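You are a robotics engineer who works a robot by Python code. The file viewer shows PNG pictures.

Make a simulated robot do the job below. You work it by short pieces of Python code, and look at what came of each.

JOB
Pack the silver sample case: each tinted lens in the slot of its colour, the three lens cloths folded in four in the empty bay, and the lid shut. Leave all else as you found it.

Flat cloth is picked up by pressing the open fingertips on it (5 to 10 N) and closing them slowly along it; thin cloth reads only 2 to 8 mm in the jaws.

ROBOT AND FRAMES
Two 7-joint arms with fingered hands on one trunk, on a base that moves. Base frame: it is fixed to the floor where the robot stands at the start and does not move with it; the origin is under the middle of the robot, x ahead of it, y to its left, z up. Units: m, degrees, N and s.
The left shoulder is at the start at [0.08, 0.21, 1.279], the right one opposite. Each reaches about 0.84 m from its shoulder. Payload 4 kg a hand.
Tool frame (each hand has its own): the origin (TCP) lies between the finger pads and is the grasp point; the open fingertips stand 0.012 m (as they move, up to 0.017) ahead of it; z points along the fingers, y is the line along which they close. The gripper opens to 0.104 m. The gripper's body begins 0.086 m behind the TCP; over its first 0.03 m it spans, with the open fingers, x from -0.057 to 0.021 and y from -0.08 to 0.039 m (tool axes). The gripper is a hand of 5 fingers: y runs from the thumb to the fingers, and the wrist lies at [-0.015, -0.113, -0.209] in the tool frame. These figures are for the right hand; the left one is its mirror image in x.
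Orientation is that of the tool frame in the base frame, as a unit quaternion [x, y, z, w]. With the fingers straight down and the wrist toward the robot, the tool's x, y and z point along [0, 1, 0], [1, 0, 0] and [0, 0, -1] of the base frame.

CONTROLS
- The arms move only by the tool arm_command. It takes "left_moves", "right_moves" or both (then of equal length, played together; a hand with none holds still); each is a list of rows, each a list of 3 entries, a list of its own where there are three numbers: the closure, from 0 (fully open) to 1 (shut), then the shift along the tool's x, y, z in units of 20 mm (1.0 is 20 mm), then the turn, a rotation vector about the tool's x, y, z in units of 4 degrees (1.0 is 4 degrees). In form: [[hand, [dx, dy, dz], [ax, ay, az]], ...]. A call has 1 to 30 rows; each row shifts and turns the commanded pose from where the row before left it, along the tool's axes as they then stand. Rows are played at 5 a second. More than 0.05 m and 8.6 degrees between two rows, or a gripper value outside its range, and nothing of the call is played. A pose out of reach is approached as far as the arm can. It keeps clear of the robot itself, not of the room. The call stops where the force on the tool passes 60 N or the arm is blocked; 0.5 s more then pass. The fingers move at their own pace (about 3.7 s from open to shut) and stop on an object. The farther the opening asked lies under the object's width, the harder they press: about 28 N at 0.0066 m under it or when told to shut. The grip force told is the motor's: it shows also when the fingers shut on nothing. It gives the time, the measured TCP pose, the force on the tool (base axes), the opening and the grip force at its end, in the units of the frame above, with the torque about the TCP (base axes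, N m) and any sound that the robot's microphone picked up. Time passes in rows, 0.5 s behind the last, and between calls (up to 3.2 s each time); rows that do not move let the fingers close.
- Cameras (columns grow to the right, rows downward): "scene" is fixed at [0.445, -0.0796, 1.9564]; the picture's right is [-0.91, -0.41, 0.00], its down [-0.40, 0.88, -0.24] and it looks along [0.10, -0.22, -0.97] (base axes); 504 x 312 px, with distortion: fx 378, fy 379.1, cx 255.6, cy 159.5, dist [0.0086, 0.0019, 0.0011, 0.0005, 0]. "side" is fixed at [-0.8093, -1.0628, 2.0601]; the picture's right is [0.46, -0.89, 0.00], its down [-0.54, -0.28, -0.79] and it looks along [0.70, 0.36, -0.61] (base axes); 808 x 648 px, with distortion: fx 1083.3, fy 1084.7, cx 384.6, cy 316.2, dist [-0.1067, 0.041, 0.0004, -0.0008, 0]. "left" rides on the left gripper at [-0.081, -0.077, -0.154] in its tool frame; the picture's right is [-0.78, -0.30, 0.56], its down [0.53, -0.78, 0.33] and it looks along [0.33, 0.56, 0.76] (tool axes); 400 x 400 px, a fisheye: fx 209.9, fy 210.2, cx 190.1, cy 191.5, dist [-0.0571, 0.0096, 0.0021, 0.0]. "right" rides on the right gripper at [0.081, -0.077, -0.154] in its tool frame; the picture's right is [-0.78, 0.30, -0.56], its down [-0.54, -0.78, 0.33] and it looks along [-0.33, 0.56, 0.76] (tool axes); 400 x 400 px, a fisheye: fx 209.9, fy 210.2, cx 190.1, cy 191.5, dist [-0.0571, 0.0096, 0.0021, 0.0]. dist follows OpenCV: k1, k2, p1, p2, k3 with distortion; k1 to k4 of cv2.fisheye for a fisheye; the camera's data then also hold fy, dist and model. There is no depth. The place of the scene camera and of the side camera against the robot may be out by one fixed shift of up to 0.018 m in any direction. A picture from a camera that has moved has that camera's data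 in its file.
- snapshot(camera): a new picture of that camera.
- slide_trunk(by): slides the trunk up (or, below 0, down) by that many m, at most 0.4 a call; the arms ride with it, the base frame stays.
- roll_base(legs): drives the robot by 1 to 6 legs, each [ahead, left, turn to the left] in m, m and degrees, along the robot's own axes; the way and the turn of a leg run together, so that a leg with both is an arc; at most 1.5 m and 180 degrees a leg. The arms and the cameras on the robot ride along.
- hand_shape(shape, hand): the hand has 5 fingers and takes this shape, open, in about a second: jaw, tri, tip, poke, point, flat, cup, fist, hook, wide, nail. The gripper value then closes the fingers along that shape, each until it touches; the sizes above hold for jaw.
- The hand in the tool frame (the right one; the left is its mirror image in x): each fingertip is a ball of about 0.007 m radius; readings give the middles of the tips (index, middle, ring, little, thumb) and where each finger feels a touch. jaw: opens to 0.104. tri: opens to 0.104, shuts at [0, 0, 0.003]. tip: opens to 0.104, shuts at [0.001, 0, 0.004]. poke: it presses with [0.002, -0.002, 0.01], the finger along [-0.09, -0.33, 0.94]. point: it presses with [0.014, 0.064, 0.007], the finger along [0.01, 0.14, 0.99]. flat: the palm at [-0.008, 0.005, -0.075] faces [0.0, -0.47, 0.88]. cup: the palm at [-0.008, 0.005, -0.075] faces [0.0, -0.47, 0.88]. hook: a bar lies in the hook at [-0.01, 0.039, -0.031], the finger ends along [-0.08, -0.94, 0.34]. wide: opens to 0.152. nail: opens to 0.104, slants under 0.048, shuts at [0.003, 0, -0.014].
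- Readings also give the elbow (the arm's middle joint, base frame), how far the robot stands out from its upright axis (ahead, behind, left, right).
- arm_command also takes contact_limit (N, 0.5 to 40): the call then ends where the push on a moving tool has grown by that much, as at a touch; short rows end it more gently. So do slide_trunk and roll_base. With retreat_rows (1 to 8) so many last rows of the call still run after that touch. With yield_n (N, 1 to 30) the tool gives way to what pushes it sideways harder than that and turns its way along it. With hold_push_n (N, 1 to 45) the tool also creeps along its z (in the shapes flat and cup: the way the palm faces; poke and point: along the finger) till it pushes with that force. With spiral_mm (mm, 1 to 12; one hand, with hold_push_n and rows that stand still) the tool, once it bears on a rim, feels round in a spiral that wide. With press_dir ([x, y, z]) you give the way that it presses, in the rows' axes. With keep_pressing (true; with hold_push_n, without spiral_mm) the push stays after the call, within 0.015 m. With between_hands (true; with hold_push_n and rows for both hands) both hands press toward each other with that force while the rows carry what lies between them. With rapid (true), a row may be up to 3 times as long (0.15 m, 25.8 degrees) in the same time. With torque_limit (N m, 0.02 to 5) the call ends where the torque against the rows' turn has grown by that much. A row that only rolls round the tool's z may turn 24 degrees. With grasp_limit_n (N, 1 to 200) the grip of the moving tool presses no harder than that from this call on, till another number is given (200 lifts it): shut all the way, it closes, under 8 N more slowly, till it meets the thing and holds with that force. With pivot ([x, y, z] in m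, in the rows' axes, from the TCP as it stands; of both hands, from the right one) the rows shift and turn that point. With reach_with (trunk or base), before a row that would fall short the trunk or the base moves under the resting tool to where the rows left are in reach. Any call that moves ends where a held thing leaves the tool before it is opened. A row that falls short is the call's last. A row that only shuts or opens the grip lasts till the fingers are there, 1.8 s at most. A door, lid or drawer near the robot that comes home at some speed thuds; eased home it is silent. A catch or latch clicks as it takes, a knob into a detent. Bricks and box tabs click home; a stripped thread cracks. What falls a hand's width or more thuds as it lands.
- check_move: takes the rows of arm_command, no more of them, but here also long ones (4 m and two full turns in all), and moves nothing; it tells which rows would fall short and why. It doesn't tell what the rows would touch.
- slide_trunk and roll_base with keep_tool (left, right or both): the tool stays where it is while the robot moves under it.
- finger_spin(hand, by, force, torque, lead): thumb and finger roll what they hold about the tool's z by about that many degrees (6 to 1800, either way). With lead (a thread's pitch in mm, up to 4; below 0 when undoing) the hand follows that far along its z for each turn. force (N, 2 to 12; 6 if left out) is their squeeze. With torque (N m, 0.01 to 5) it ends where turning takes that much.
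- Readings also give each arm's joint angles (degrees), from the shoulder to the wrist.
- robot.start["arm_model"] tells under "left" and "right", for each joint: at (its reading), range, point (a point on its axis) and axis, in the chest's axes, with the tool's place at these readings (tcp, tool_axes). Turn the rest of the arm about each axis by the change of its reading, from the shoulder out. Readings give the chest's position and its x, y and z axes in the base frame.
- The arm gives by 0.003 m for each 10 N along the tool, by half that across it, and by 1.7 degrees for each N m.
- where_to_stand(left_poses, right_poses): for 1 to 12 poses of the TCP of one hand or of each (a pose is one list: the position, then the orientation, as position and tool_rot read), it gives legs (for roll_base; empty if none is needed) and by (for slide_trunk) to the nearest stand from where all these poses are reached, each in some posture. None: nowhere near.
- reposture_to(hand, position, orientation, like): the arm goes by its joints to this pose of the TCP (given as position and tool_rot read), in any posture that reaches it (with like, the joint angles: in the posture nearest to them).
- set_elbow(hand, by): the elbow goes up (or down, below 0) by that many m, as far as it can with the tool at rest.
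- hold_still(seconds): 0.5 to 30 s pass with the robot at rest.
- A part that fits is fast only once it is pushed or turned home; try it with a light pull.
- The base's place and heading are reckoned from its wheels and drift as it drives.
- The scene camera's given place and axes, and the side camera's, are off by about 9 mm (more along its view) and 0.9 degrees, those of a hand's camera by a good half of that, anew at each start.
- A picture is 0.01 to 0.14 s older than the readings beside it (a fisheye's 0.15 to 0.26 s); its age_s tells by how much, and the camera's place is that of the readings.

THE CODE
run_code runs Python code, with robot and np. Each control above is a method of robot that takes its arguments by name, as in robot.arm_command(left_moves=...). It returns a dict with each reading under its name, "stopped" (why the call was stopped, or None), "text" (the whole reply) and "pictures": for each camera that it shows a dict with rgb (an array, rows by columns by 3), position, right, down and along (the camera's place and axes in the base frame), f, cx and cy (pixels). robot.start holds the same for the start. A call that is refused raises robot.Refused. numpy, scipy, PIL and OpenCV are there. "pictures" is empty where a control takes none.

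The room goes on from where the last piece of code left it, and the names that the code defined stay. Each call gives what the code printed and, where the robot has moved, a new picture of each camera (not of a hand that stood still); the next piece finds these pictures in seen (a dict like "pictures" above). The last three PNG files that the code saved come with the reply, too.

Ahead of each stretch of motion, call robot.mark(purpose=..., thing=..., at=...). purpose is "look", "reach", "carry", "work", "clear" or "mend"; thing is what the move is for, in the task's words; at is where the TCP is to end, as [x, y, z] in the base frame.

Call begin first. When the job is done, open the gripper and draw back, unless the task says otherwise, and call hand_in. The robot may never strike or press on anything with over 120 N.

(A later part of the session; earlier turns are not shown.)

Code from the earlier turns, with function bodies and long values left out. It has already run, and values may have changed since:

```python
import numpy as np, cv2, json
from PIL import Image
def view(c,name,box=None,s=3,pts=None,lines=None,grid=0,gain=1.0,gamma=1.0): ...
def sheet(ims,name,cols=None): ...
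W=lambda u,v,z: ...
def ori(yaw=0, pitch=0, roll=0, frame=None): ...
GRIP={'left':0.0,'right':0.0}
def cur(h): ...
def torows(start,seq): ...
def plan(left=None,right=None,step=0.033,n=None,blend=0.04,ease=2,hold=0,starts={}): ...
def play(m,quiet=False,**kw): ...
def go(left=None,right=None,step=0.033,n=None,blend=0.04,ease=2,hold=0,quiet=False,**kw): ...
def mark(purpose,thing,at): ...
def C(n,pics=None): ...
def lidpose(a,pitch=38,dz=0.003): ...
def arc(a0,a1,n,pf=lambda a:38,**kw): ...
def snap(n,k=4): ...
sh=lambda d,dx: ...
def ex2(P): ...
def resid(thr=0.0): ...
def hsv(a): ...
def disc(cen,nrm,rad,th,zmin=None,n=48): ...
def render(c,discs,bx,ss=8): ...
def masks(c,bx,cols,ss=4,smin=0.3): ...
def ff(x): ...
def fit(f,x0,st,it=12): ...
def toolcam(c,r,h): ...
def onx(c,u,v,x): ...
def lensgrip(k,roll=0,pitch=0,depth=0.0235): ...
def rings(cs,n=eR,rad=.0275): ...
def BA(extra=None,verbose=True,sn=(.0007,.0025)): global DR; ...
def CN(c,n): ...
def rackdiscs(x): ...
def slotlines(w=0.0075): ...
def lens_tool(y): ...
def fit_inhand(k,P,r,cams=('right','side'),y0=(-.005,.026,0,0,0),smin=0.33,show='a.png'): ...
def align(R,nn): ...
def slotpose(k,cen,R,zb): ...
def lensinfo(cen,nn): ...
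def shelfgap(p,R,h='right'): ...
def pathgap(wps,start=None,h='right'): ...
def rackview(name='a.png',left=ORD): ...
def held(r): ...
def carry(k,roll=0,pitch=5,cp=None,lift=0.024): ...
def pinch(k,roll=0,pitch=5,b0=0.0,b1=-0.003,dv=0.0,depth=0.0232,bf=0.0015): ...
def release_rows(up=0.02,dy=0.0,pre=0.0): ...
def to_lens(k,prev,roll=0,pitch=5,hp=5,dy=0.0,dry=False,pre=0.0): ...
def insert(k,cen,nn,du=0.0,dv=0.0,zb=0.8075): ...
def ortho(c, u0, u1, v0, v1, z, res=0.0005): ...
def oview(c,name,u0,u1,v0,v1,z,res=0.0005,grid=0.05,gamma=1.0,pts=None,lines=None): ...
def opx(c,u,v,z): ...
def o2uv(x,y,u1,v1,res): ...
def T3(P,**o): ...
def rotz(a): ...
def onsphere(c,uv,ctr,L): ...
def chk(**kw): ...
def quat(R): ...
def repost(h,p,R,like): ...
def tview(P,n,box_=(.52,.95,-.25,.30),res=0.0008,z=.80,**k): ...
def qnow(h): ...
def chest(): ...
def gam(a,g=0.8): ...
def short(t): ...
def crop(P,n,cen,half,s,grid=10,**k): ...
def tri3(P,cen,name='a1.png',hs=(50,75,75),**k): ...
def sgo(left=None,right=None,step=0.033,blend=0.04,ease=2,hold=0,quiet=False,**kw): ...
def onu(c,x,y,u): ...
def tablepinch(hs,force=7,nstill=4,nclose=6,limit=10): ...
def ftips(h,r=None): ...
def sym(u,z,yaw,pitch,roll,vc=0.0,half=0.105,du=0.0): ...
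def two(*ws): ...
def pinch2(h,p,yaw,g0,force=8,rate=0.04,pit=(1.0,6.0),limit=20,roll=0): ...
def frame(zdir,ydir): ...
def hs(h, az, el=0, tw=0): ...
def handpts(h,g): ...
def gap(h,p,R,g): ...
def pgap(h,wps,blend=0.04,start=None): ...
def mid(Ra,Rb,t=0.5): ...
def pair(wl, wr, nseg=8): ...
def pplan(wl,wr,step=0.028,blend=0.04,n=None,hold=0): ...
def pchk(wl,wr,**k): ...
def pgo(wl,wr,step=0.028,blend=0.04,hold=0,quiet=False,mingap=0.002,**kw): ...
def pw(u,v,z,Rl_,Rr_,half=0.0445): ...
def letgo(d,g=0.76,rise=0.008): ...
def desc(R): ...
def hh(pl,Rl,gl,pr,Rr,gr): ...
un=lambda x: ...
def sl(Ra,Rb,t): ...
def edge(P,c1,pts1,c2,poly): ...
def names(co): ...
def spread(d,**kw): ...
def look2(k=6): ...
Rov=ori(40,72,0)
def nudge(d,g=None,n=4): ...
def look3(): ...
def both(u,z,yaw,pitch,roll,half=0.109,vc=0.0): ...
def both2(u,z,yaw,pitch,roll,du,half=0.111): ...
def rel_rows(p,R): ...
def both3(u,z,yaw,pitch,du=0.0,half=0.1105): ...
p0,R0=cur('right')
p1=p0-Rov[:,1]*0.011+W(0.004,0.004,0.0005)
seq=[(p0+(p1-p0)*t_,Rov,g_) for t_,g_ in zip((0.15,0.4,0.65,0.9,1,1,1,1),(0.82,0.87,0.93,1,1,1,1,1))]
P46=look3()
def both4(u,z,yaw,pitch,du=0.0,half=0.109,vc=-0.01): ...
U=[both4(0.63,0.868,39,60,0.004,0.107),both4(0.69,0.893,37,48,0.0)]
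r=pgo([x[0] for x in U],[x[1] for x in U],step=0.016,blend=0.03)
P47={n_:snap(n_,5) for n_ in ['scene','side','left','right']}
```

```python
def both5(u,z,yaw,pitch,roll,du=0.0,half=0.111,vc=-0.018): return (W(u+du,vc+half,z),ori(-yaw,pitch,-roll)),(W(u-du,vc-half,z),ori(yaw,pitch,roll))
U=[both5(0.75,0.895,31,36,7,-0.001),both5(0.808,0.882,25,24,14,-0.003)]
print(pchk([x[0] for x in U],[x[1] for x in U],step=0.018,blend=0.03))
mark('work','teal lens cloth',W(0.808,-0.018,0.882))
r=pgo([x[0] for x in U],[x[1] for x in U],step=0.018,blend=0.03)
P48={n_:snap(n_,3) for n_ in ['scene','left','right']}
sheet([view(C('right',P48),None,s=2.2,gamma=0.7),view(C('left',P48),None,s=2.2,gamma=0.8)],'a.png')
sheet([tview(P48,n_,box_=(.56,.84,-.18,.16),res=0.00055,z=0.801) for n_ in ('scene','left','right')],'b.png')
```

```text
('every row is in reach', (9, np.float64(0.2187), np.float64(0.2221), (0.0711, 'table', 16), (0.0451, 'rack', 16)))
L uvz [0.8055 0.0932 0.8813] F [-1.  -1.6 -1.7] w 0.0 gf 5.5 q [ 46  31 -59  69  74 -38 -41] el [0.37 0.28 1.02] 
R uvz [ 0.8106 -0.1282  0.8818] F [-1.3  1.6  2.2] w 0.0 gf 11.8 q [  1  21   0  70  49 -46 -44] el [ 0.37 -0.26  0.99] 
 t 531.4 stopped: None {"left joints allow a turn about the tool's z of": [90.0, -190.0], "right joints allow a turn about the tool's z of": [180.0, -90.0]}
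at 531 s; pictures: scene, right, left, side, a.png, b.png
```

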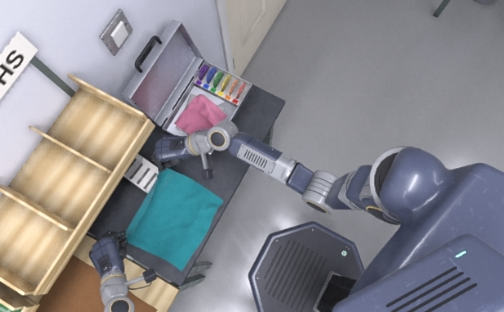

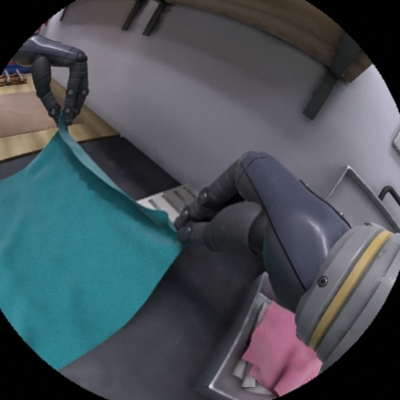

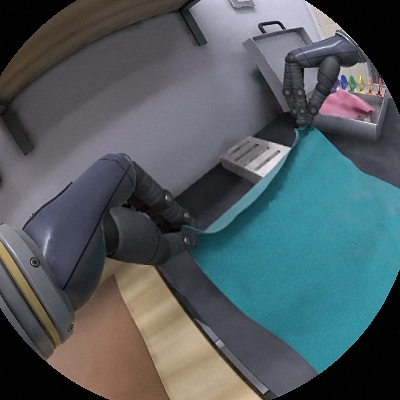

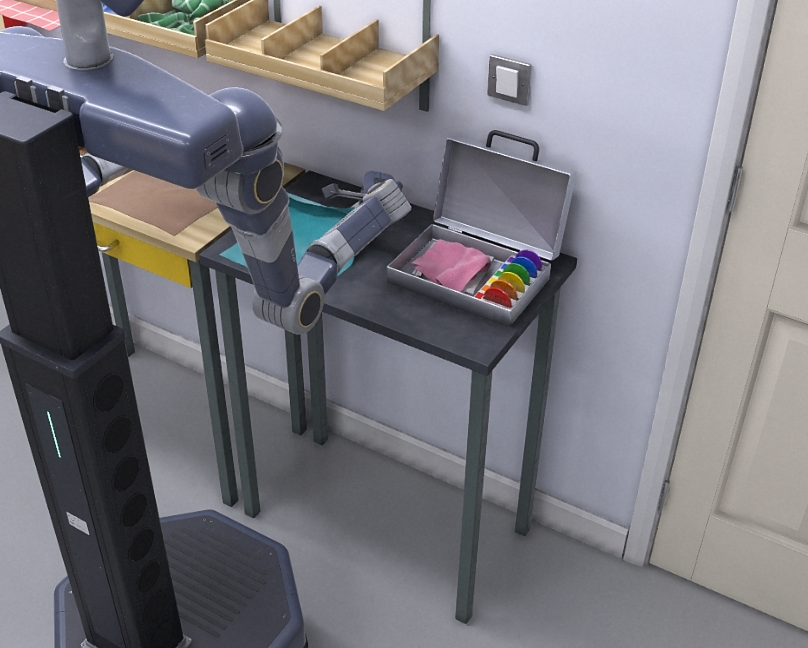

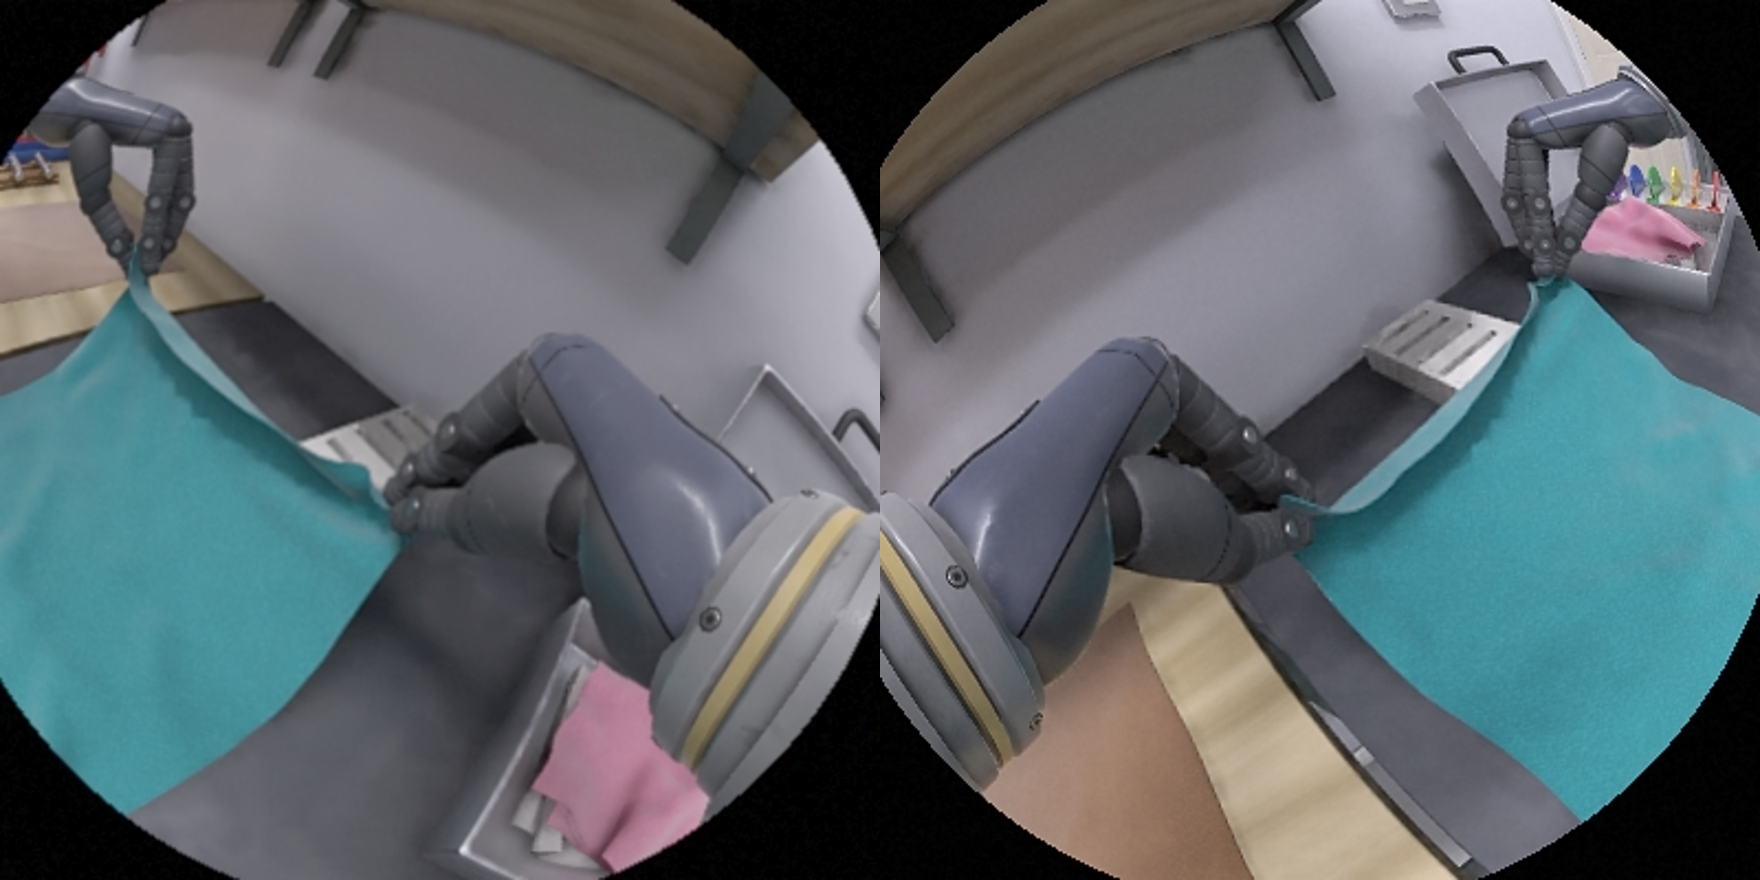

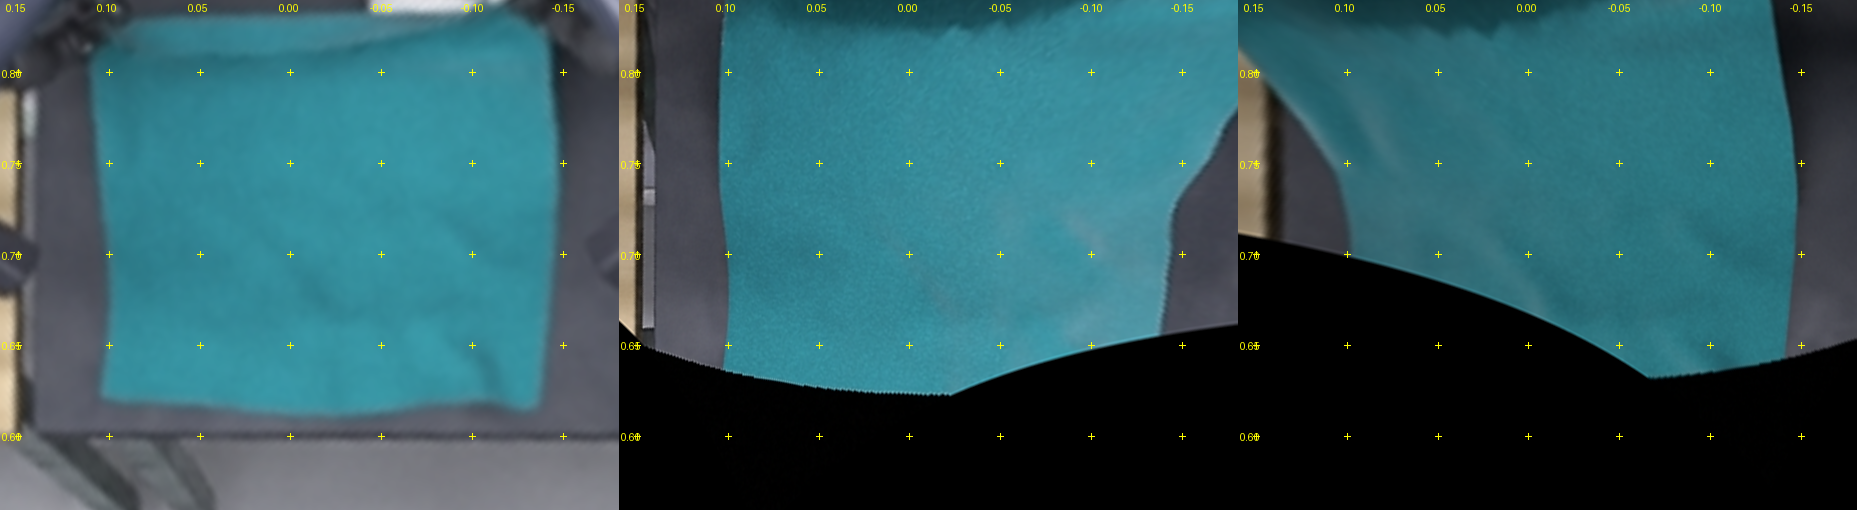

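```python
kw=dict(half=0.1125,vc=-0.0175)
U=[both5(0.778,0.890,27,31,11,-0.002,**kw),both5(0.742,0.882,31,41,7,0.0,**kw),both5(0.70,0.859,35,51,3,0.002,**kw),both5(0.662,0.838,39,57,1,0.004,**kw),both5(0.638,0.825,40,60,0,0.005,**kw)]
print(pchk([x[0] for x in U],[x[1] for x in U],step=0.016,blend=0.03))
mark('work','teal lens cloth',W(0.638,-0.018,0.825))
r=pgo([x[0] for x in U],[x[1] for x in U],step=0.016,blend=0.03)
P49={n_:snap(n_,6) for n_ in ['scene','side','left','right']}
sheet([view(C('right',P49),None,box=(50,120,230,280),s=5,gamma=0.7,grid=10),view(C('left',P49),None,box=(160,115,345,275),s=5,gamma=0.8,grid=10)],'a.png')
im=tview(P49,'scene',box_=(.58,.78,-.18,.15),res=0.0003,z=0.804); im=Image.fromarray(np.clip((np.array(im).astype(float)-50)*1.7,0,255).astype(np.uint8)); im.save('b.png')
```

```text
('every row is in reach', (15, np.float64(0.222), np.float64(0.2252), (0.0079, 'table', 17), (0.0079, 'table', 17)))
L uvz [0.6422 0.0947 0.825 ] F [ 0.3 -2.7 -0.2] w 0.0 gf 5.9 q [  75   -6  -40   61  100  -80 -126] el [0.25 0.12 0.98] 
R uvz [ 0.6325 -0.1307  0.825 ] F [-1.5  0.5  2.1] w 0.0 gf 11.8 q [   7  -10    2   65  122  -62 -135] el [ 0.2  -0.25  0.99] 
 t 534.8 stopped: None {"left joints allow a turn about the tool's z of": [80.0, -190.0], "right joints allow a turn about the tool's z of": [70.0, -90.0]}
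at 535 s; pictures: scene, right, left, side, a.png, b.png
```

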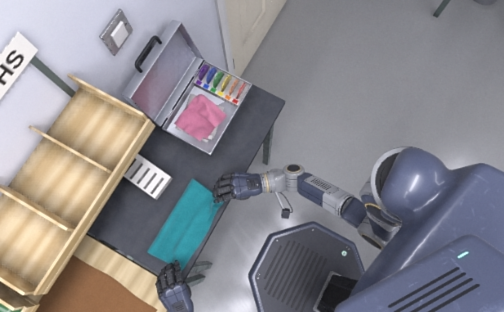

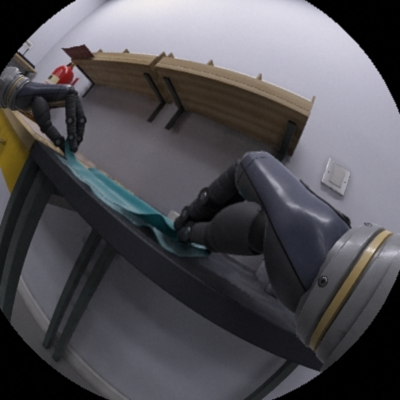

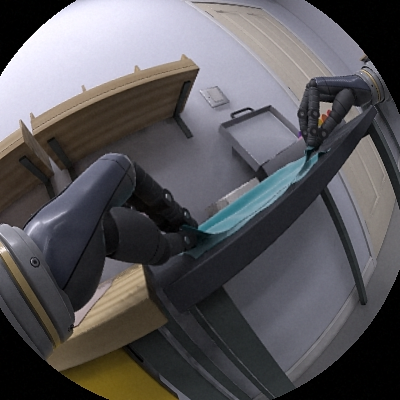

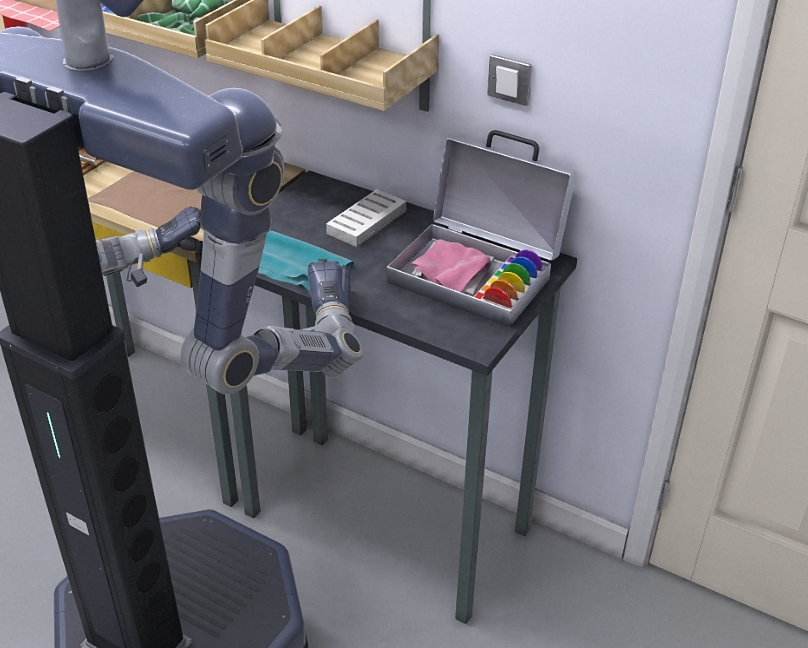

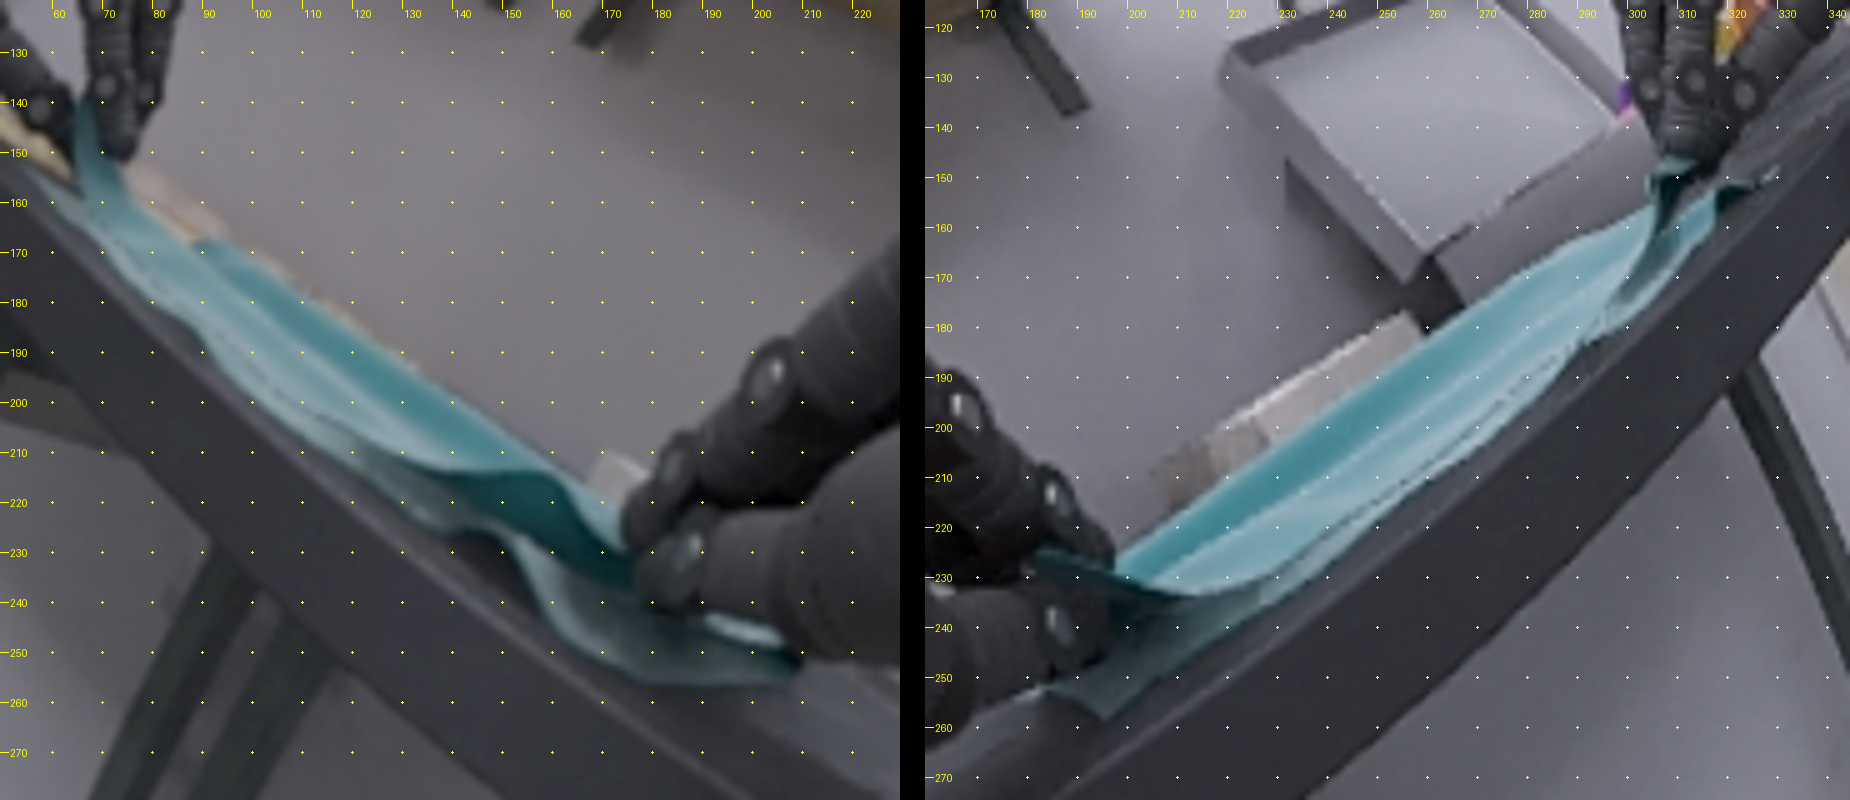

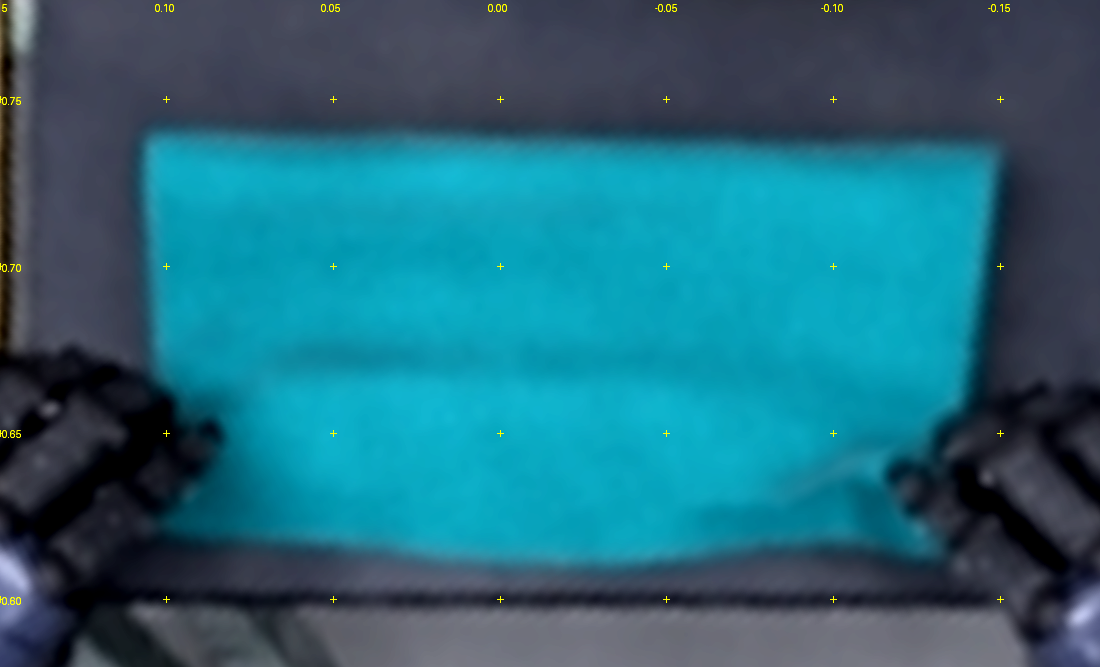

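```python
pl,Rl=cur('left'); pr,Rr=cur('right')
sl_,sr_=rel_rows(pl,Rl),rel_rows(pr,Rr)
wl=[(sl_[-1][0]+W(-0.02,0.024,0.004),Rl,0.74),(W(0.605,0.165,0.885),ori(-42,48,-4),0.6),(W(0.60,0.225,0.95),ori(-45,32,-10),0.4)]
wr=[(sr_[-1][0]+W(-0.02,-0.024,0.004),Rr,0.74),(W(0.615,-0.145,0.885),ori(50,42,0),0.6),(W(0.66,-0.06,0.895),ori(75,15,0),0.4),(W(0.68,-0.022,0.862),ori(88,1.4,0),0.3)]
st={'left':(sl_[-1][0],Rl),'right':(sr_[-1][0],Rr)}
G0=dict(GRIP); GRIP['left']=GRIP['right']=0.78
m=plan(left=wl,right=wr,step=0.026,blend=0.03,starts=st)
print(pgap('left',wl,0.03,st['left']),pgap('right',wr,0.03,st['right']))
GRIP.update(G0)
mm={'left_moves':torows((pl,Rl),sl_+sl_[-1:])+m['left_moves'],'right_moves':torows((pr,Rr),sr_+sr_[-1:])+m['right_moves']}
t=robot.check_move(**mm)['text'][:300]; print(len(mm['left_moves']),t[:30])
if 'every row is in reach' in t:
    mark('reach','middle of the halved teal lens cloth',W(0.68,-0.022,0.819))
    r=play(mm)
    P50={n_:snap(n_,6) for n_ in ['scene','side','left','right']}
    sheet([tview(P50,n_,box_=(.56,.80,-.19,.15),res=0.00055,z=0.804) for n_ in ('scene','left','right')],'b.png')
    sheet([view(C('right',P50),None,box=(40,100,240,380),s=3.2,gamma=0.7),view(C('left',P50),None,box=(200,140,330,265),s=7,gamma=0.8)],'a.png')
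```

```text
(0.0086, 'table', 17, np.float64(0.0)) (0.0087, 'table', 17, np.float64(0.0))
21 every row is in reach
left fin
L uvz [0.6002 0.2255 0.9499] F [-0.7 -3.1  0.3] w 0.0605 gf 0.0 q [  76   13  -32   91   78 -100  -72] el [0.28 0.21 0.98] 
R uvz [ 0.6798 -0.0212  0.8628] F [1.7 0.4 1. ] w 0.0728 gf 0.1 q [-16  30   0  68  36 -85 -71] el [ 0.4  -0.22  1.01] 
 t 540.4 stopped: None {"left joints allow a turn about the tool's z of": [130.0, -140.0], "right joints allow a turn about the tool's z of": [210.0, -80.0]}
at 540 s; pictures: scene, right, left, side, b.png, a.png
```

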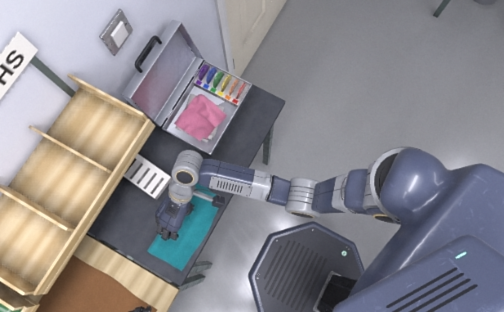

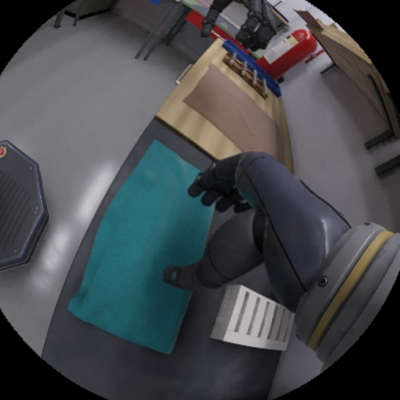

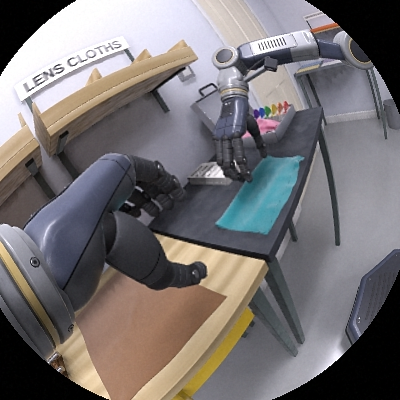

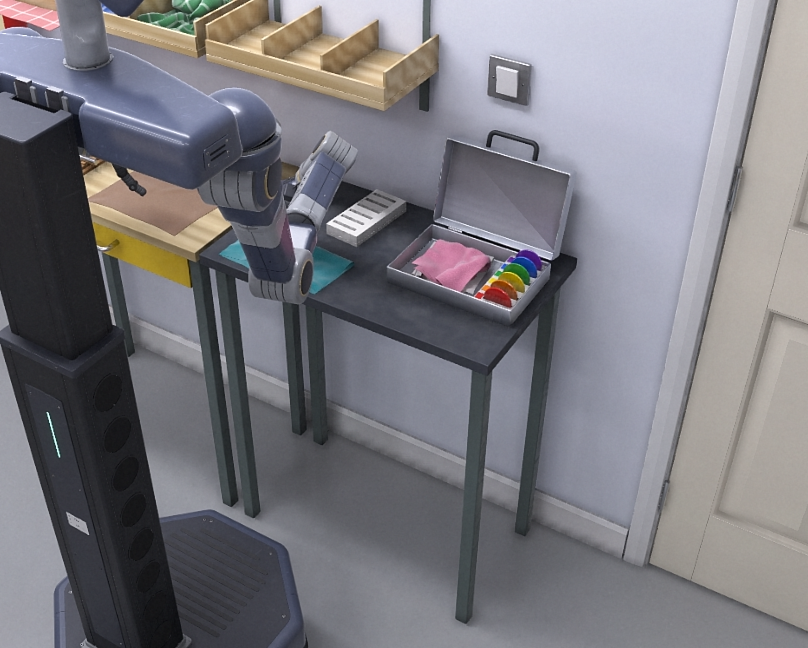

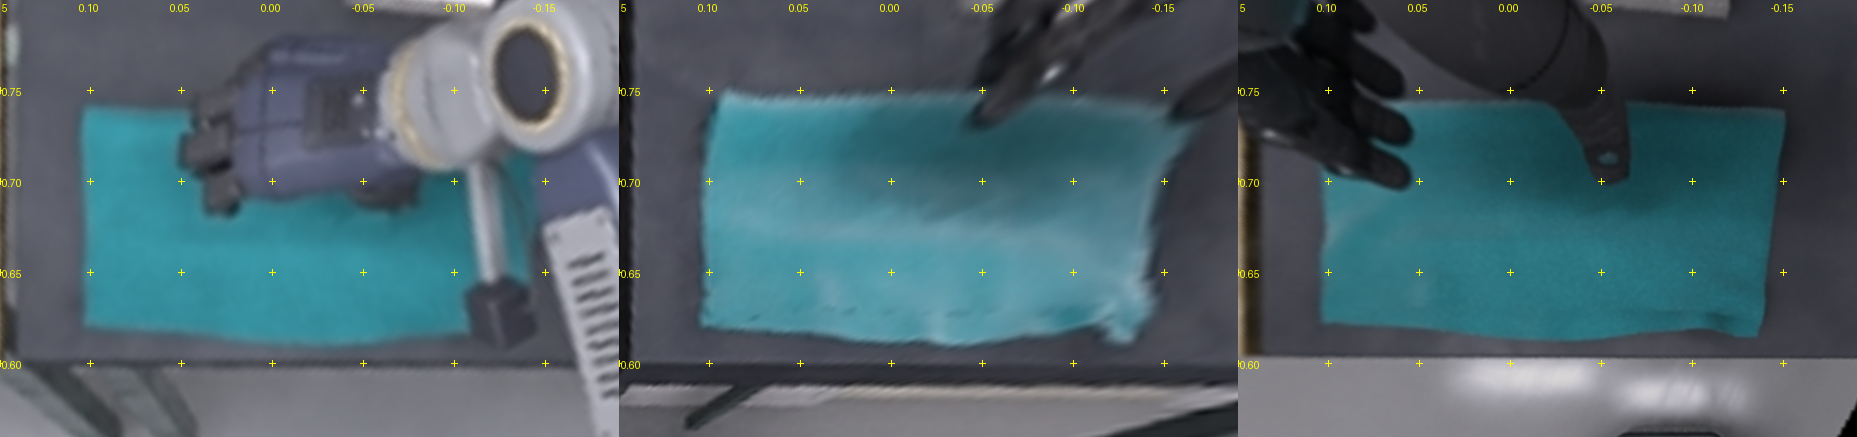

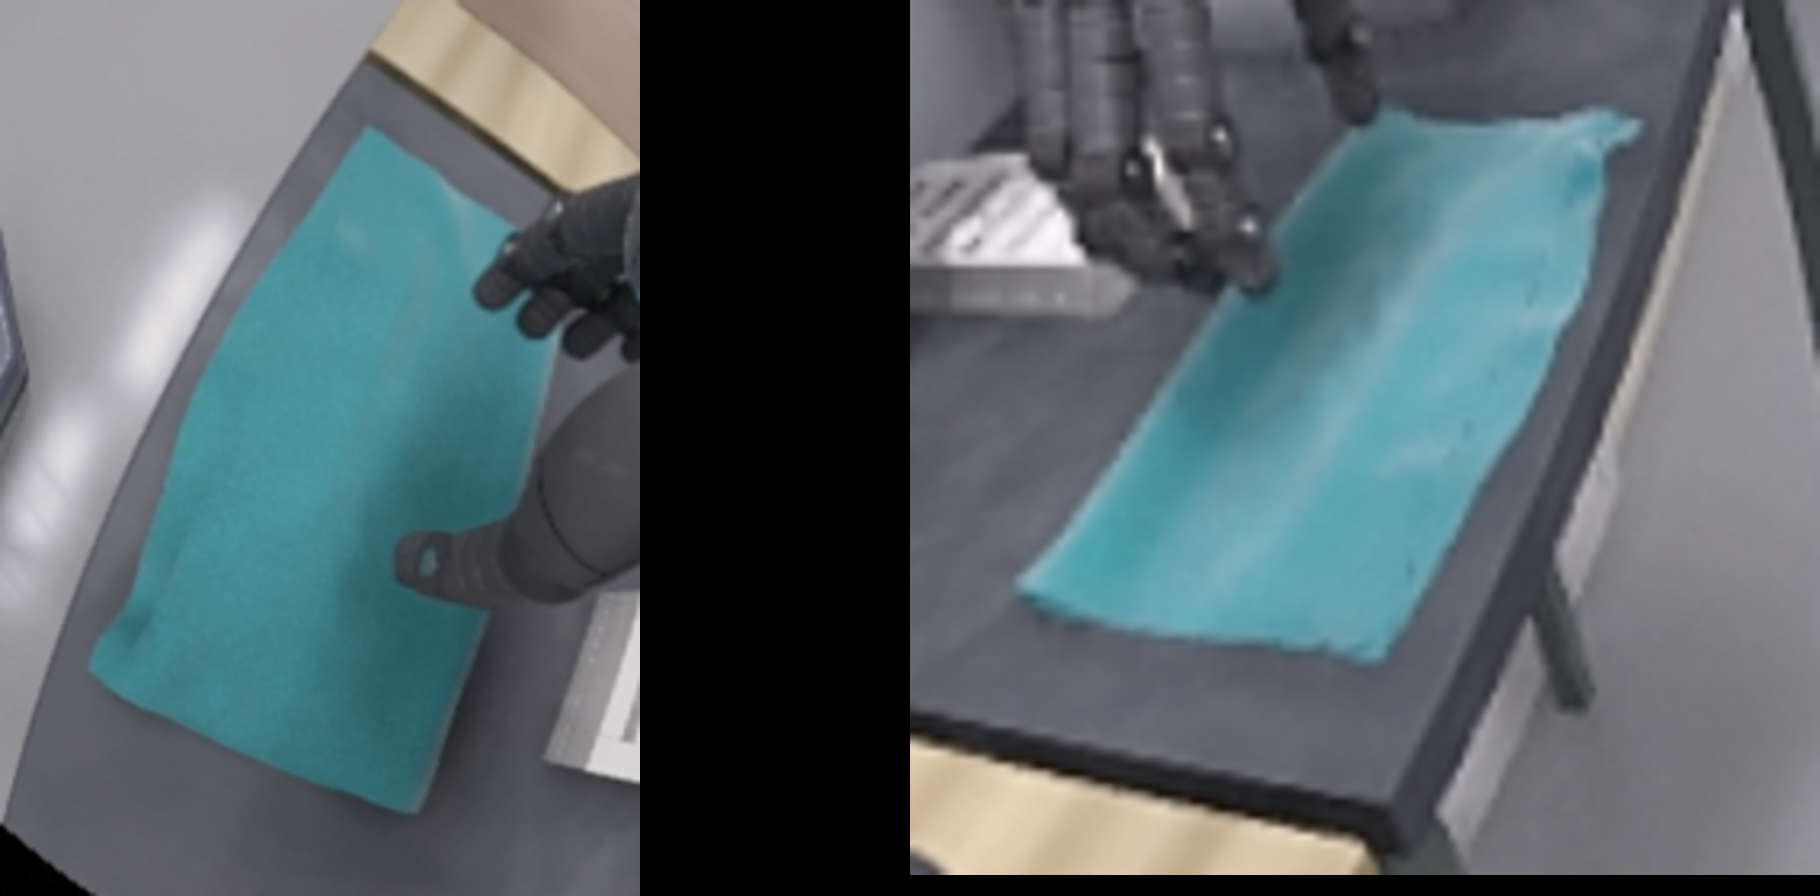

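```python
tg=W(0.679,-0.023,0.819)
r=go(right=[(tg,ori(89,1.4,0),0.3)],step=0.016)
mark('work','middle of the halved teal lens cloth',tg)
r=pinch2('right',tg,89,0.3)
print(r['right_fingertips'])
P51={n_:snap(n_,4) for n_ in ['scene','side','left','right']}
sheet([view(C('right',P51),None,box=(50,120,260,370),s=3.5,gamma=0.7),view(C('left',P51),None,box=(200,140,330,265),s=7,gamma=0.8)],'a.png')
sheet([tview(P51,n_,box_=(.56,.80,-.19,.15),res=0.00055,z=0.804) for n_ in ('scene','left','right')],'b.png')
```

```text
R uvz [ 0.6791 -0.0233  0.8187] F [-0.3  0.4 -0.3] w 0.0728 gf 0.0 q [-16  29   0  60  37 -79 -77] el [ 0.4  -0.22  1.01] 
 t 541.8 stopped: None {"right joints allow a turn about the tool's z of": [200.0, -60.0]}
R uvz [ 0.6799 -0.0221  0.8108] F [-0.2  1.2  9.8] w 0.0085 gf 20.1 q [-15  28   2  58  42 -77 -82] el [ 0.4  -0.23  1.01] 
 t 547.1 stopped: None {'left_mean force': [0.14, -2.49, -0.73], 'right_mean force': [-0.19, 1.57, 8.72], "right joints allow a turn about the tool's z of": [200.0, -60.0]}
[[0.0063, 0.0114, 0.0038], [-0.0112, 0.0094, 0.003], [-0.028, 0.0067, 0.0003], [-0.0425, 0.0092, -0.0126], [0.0018, -0.0008, -0.0007]]
at 547 s; pictures: scene, right, side, a.png, b.png
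```

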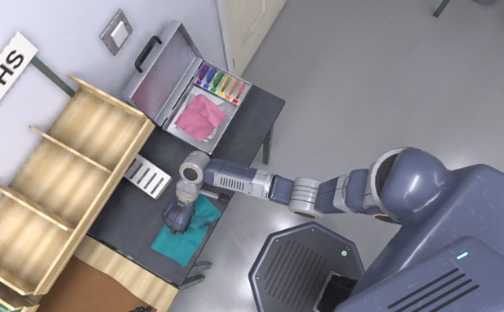

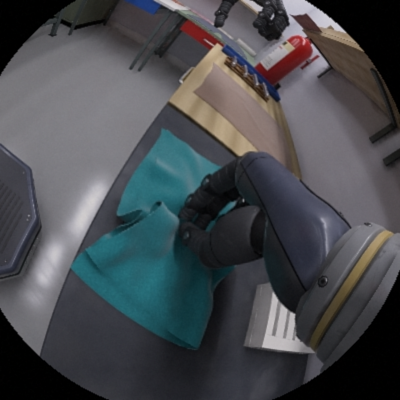

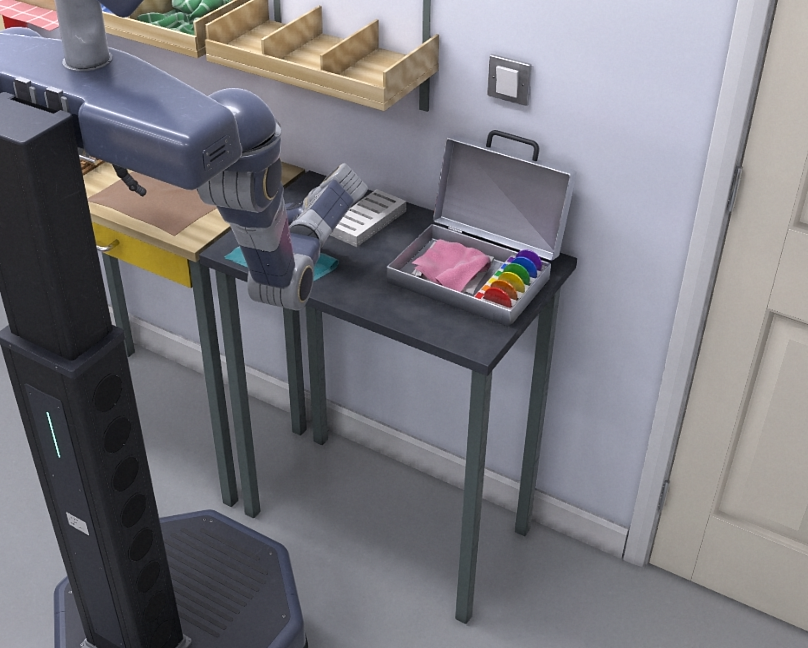

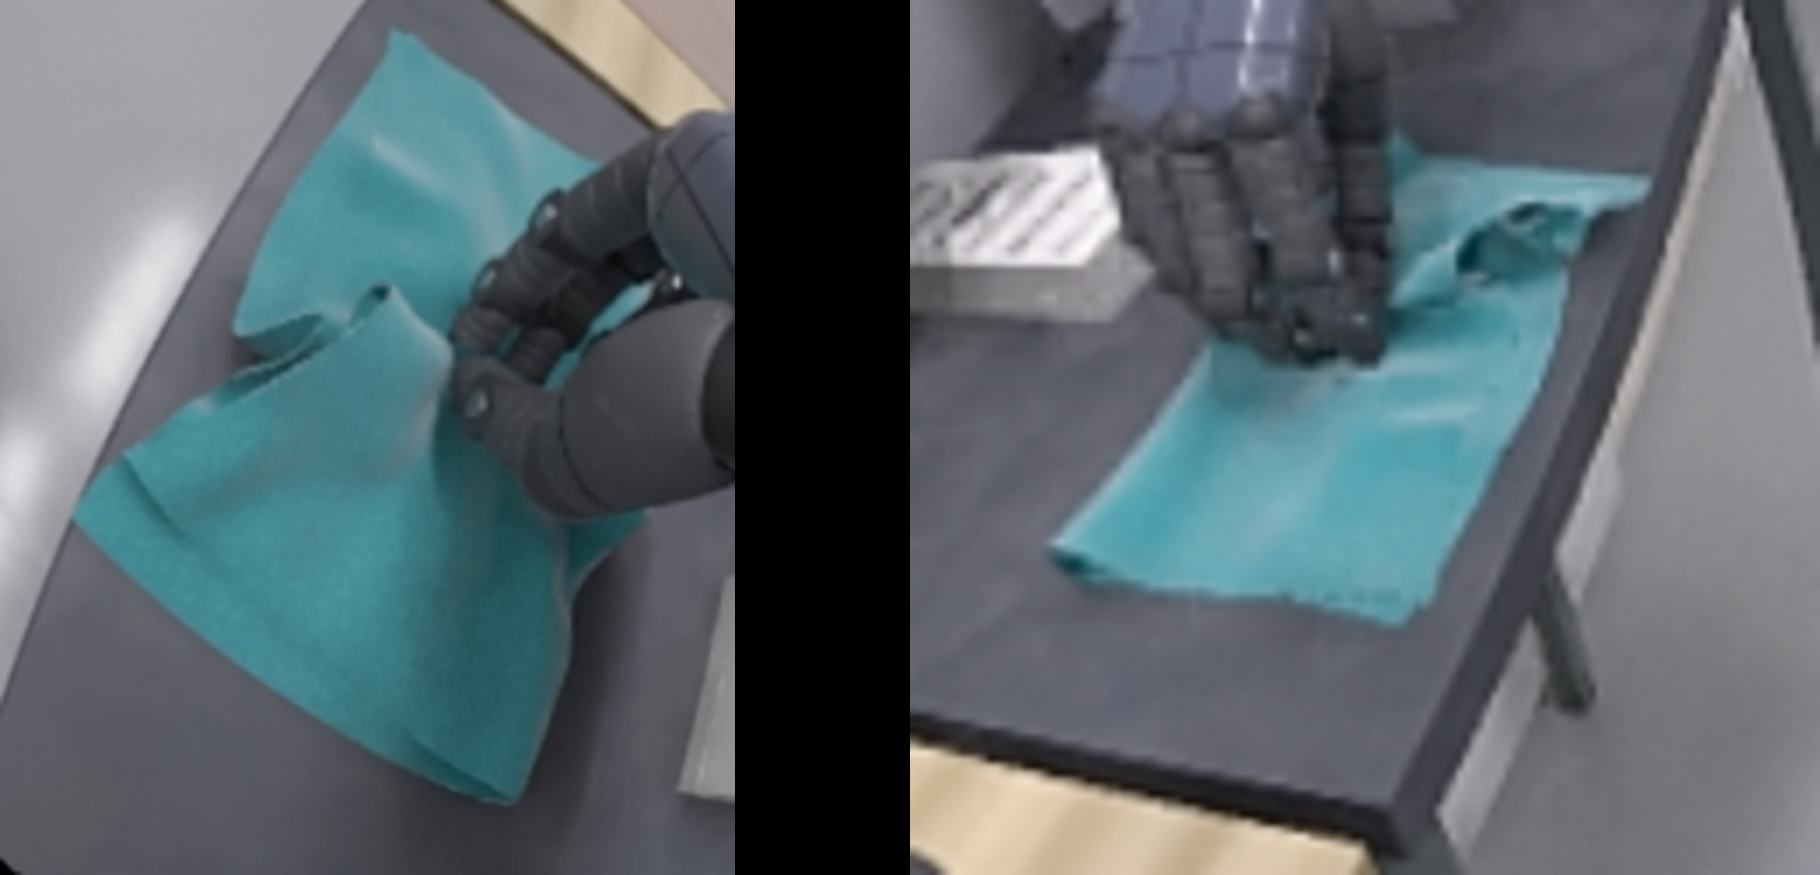

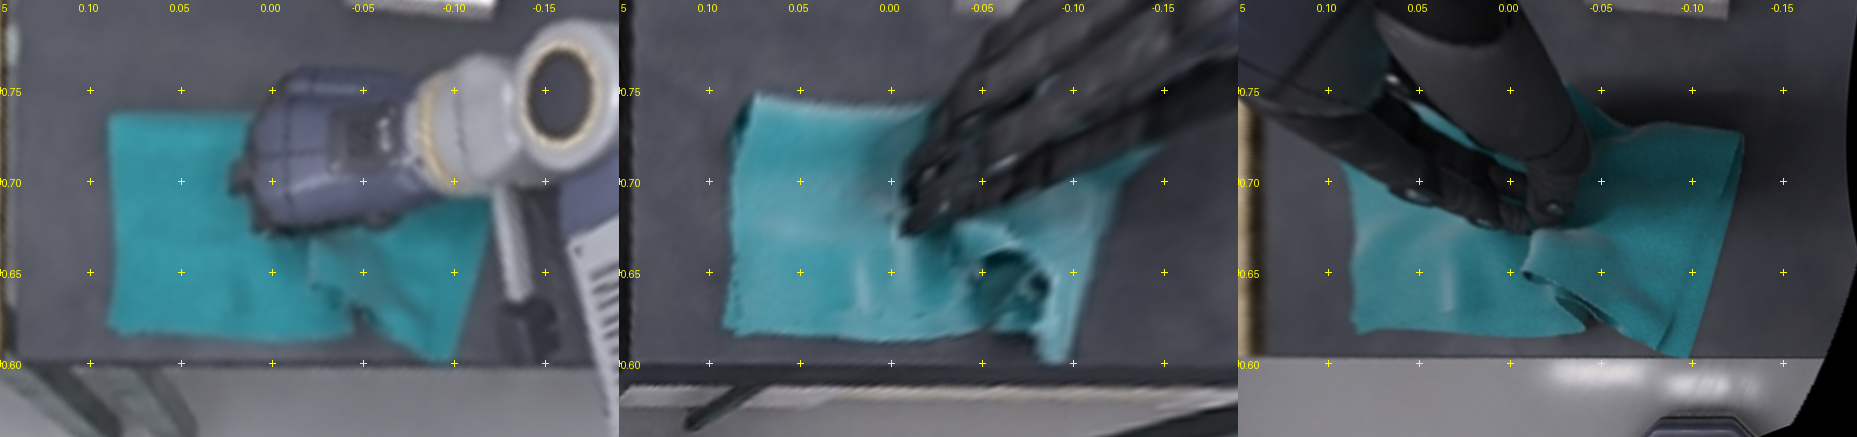

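```python
mark('carry','folded teal lens cloth',W(0.85,-0.328,0.85))
r=sgo(right=[(W(0.68,-0.022,0.86),ori(89,2,0),1),(W(0.678,-0.028,0.91),ori(86,1,0),1),(W(0.675,-0.05,0.94),ori(72,0,0),1)],step=0.014,grasp_limit_n=13)
print(r['right_fingertips'])
P52={n_:snap(n_,5) for n_ in ['scene','side','left','right']}
cen=W(0.675,-0.05,0.89)
sheet([crop(P52,'right',cen,90,4.8,gamma=0.7),crop(P52,'left',cen,55,7.8,gamma=0.8)],'a.png')
sheet([crop(P52,'scene',cen,40,9),crop(P52,'side',cen,60,6)],'b.png')
```

```text
R uvz [ 0.6738 -0.0497  0.935 ] F [-0.6  0.2 -0.3] w 0.0051 gf 13.0 q [-15  28   1  86  29 -92 -50] el [ 0.4  -0.23  1.  ] 
 t 550.4 stopped: None {"right joints allow a turn about the tool's z of": [220.0, -140.0]}
[[0.0063, 0.0114, 0.0038], [-0.0106, 0.0092, 0.0036], [-0.0282, 0.0052, 0.0], [-0.0411, 0.0057, -0.0119], [0.0023, -0.0019, 0.0001]]
at 551 s; pictures: scene, right, side, a.png, b.png
```

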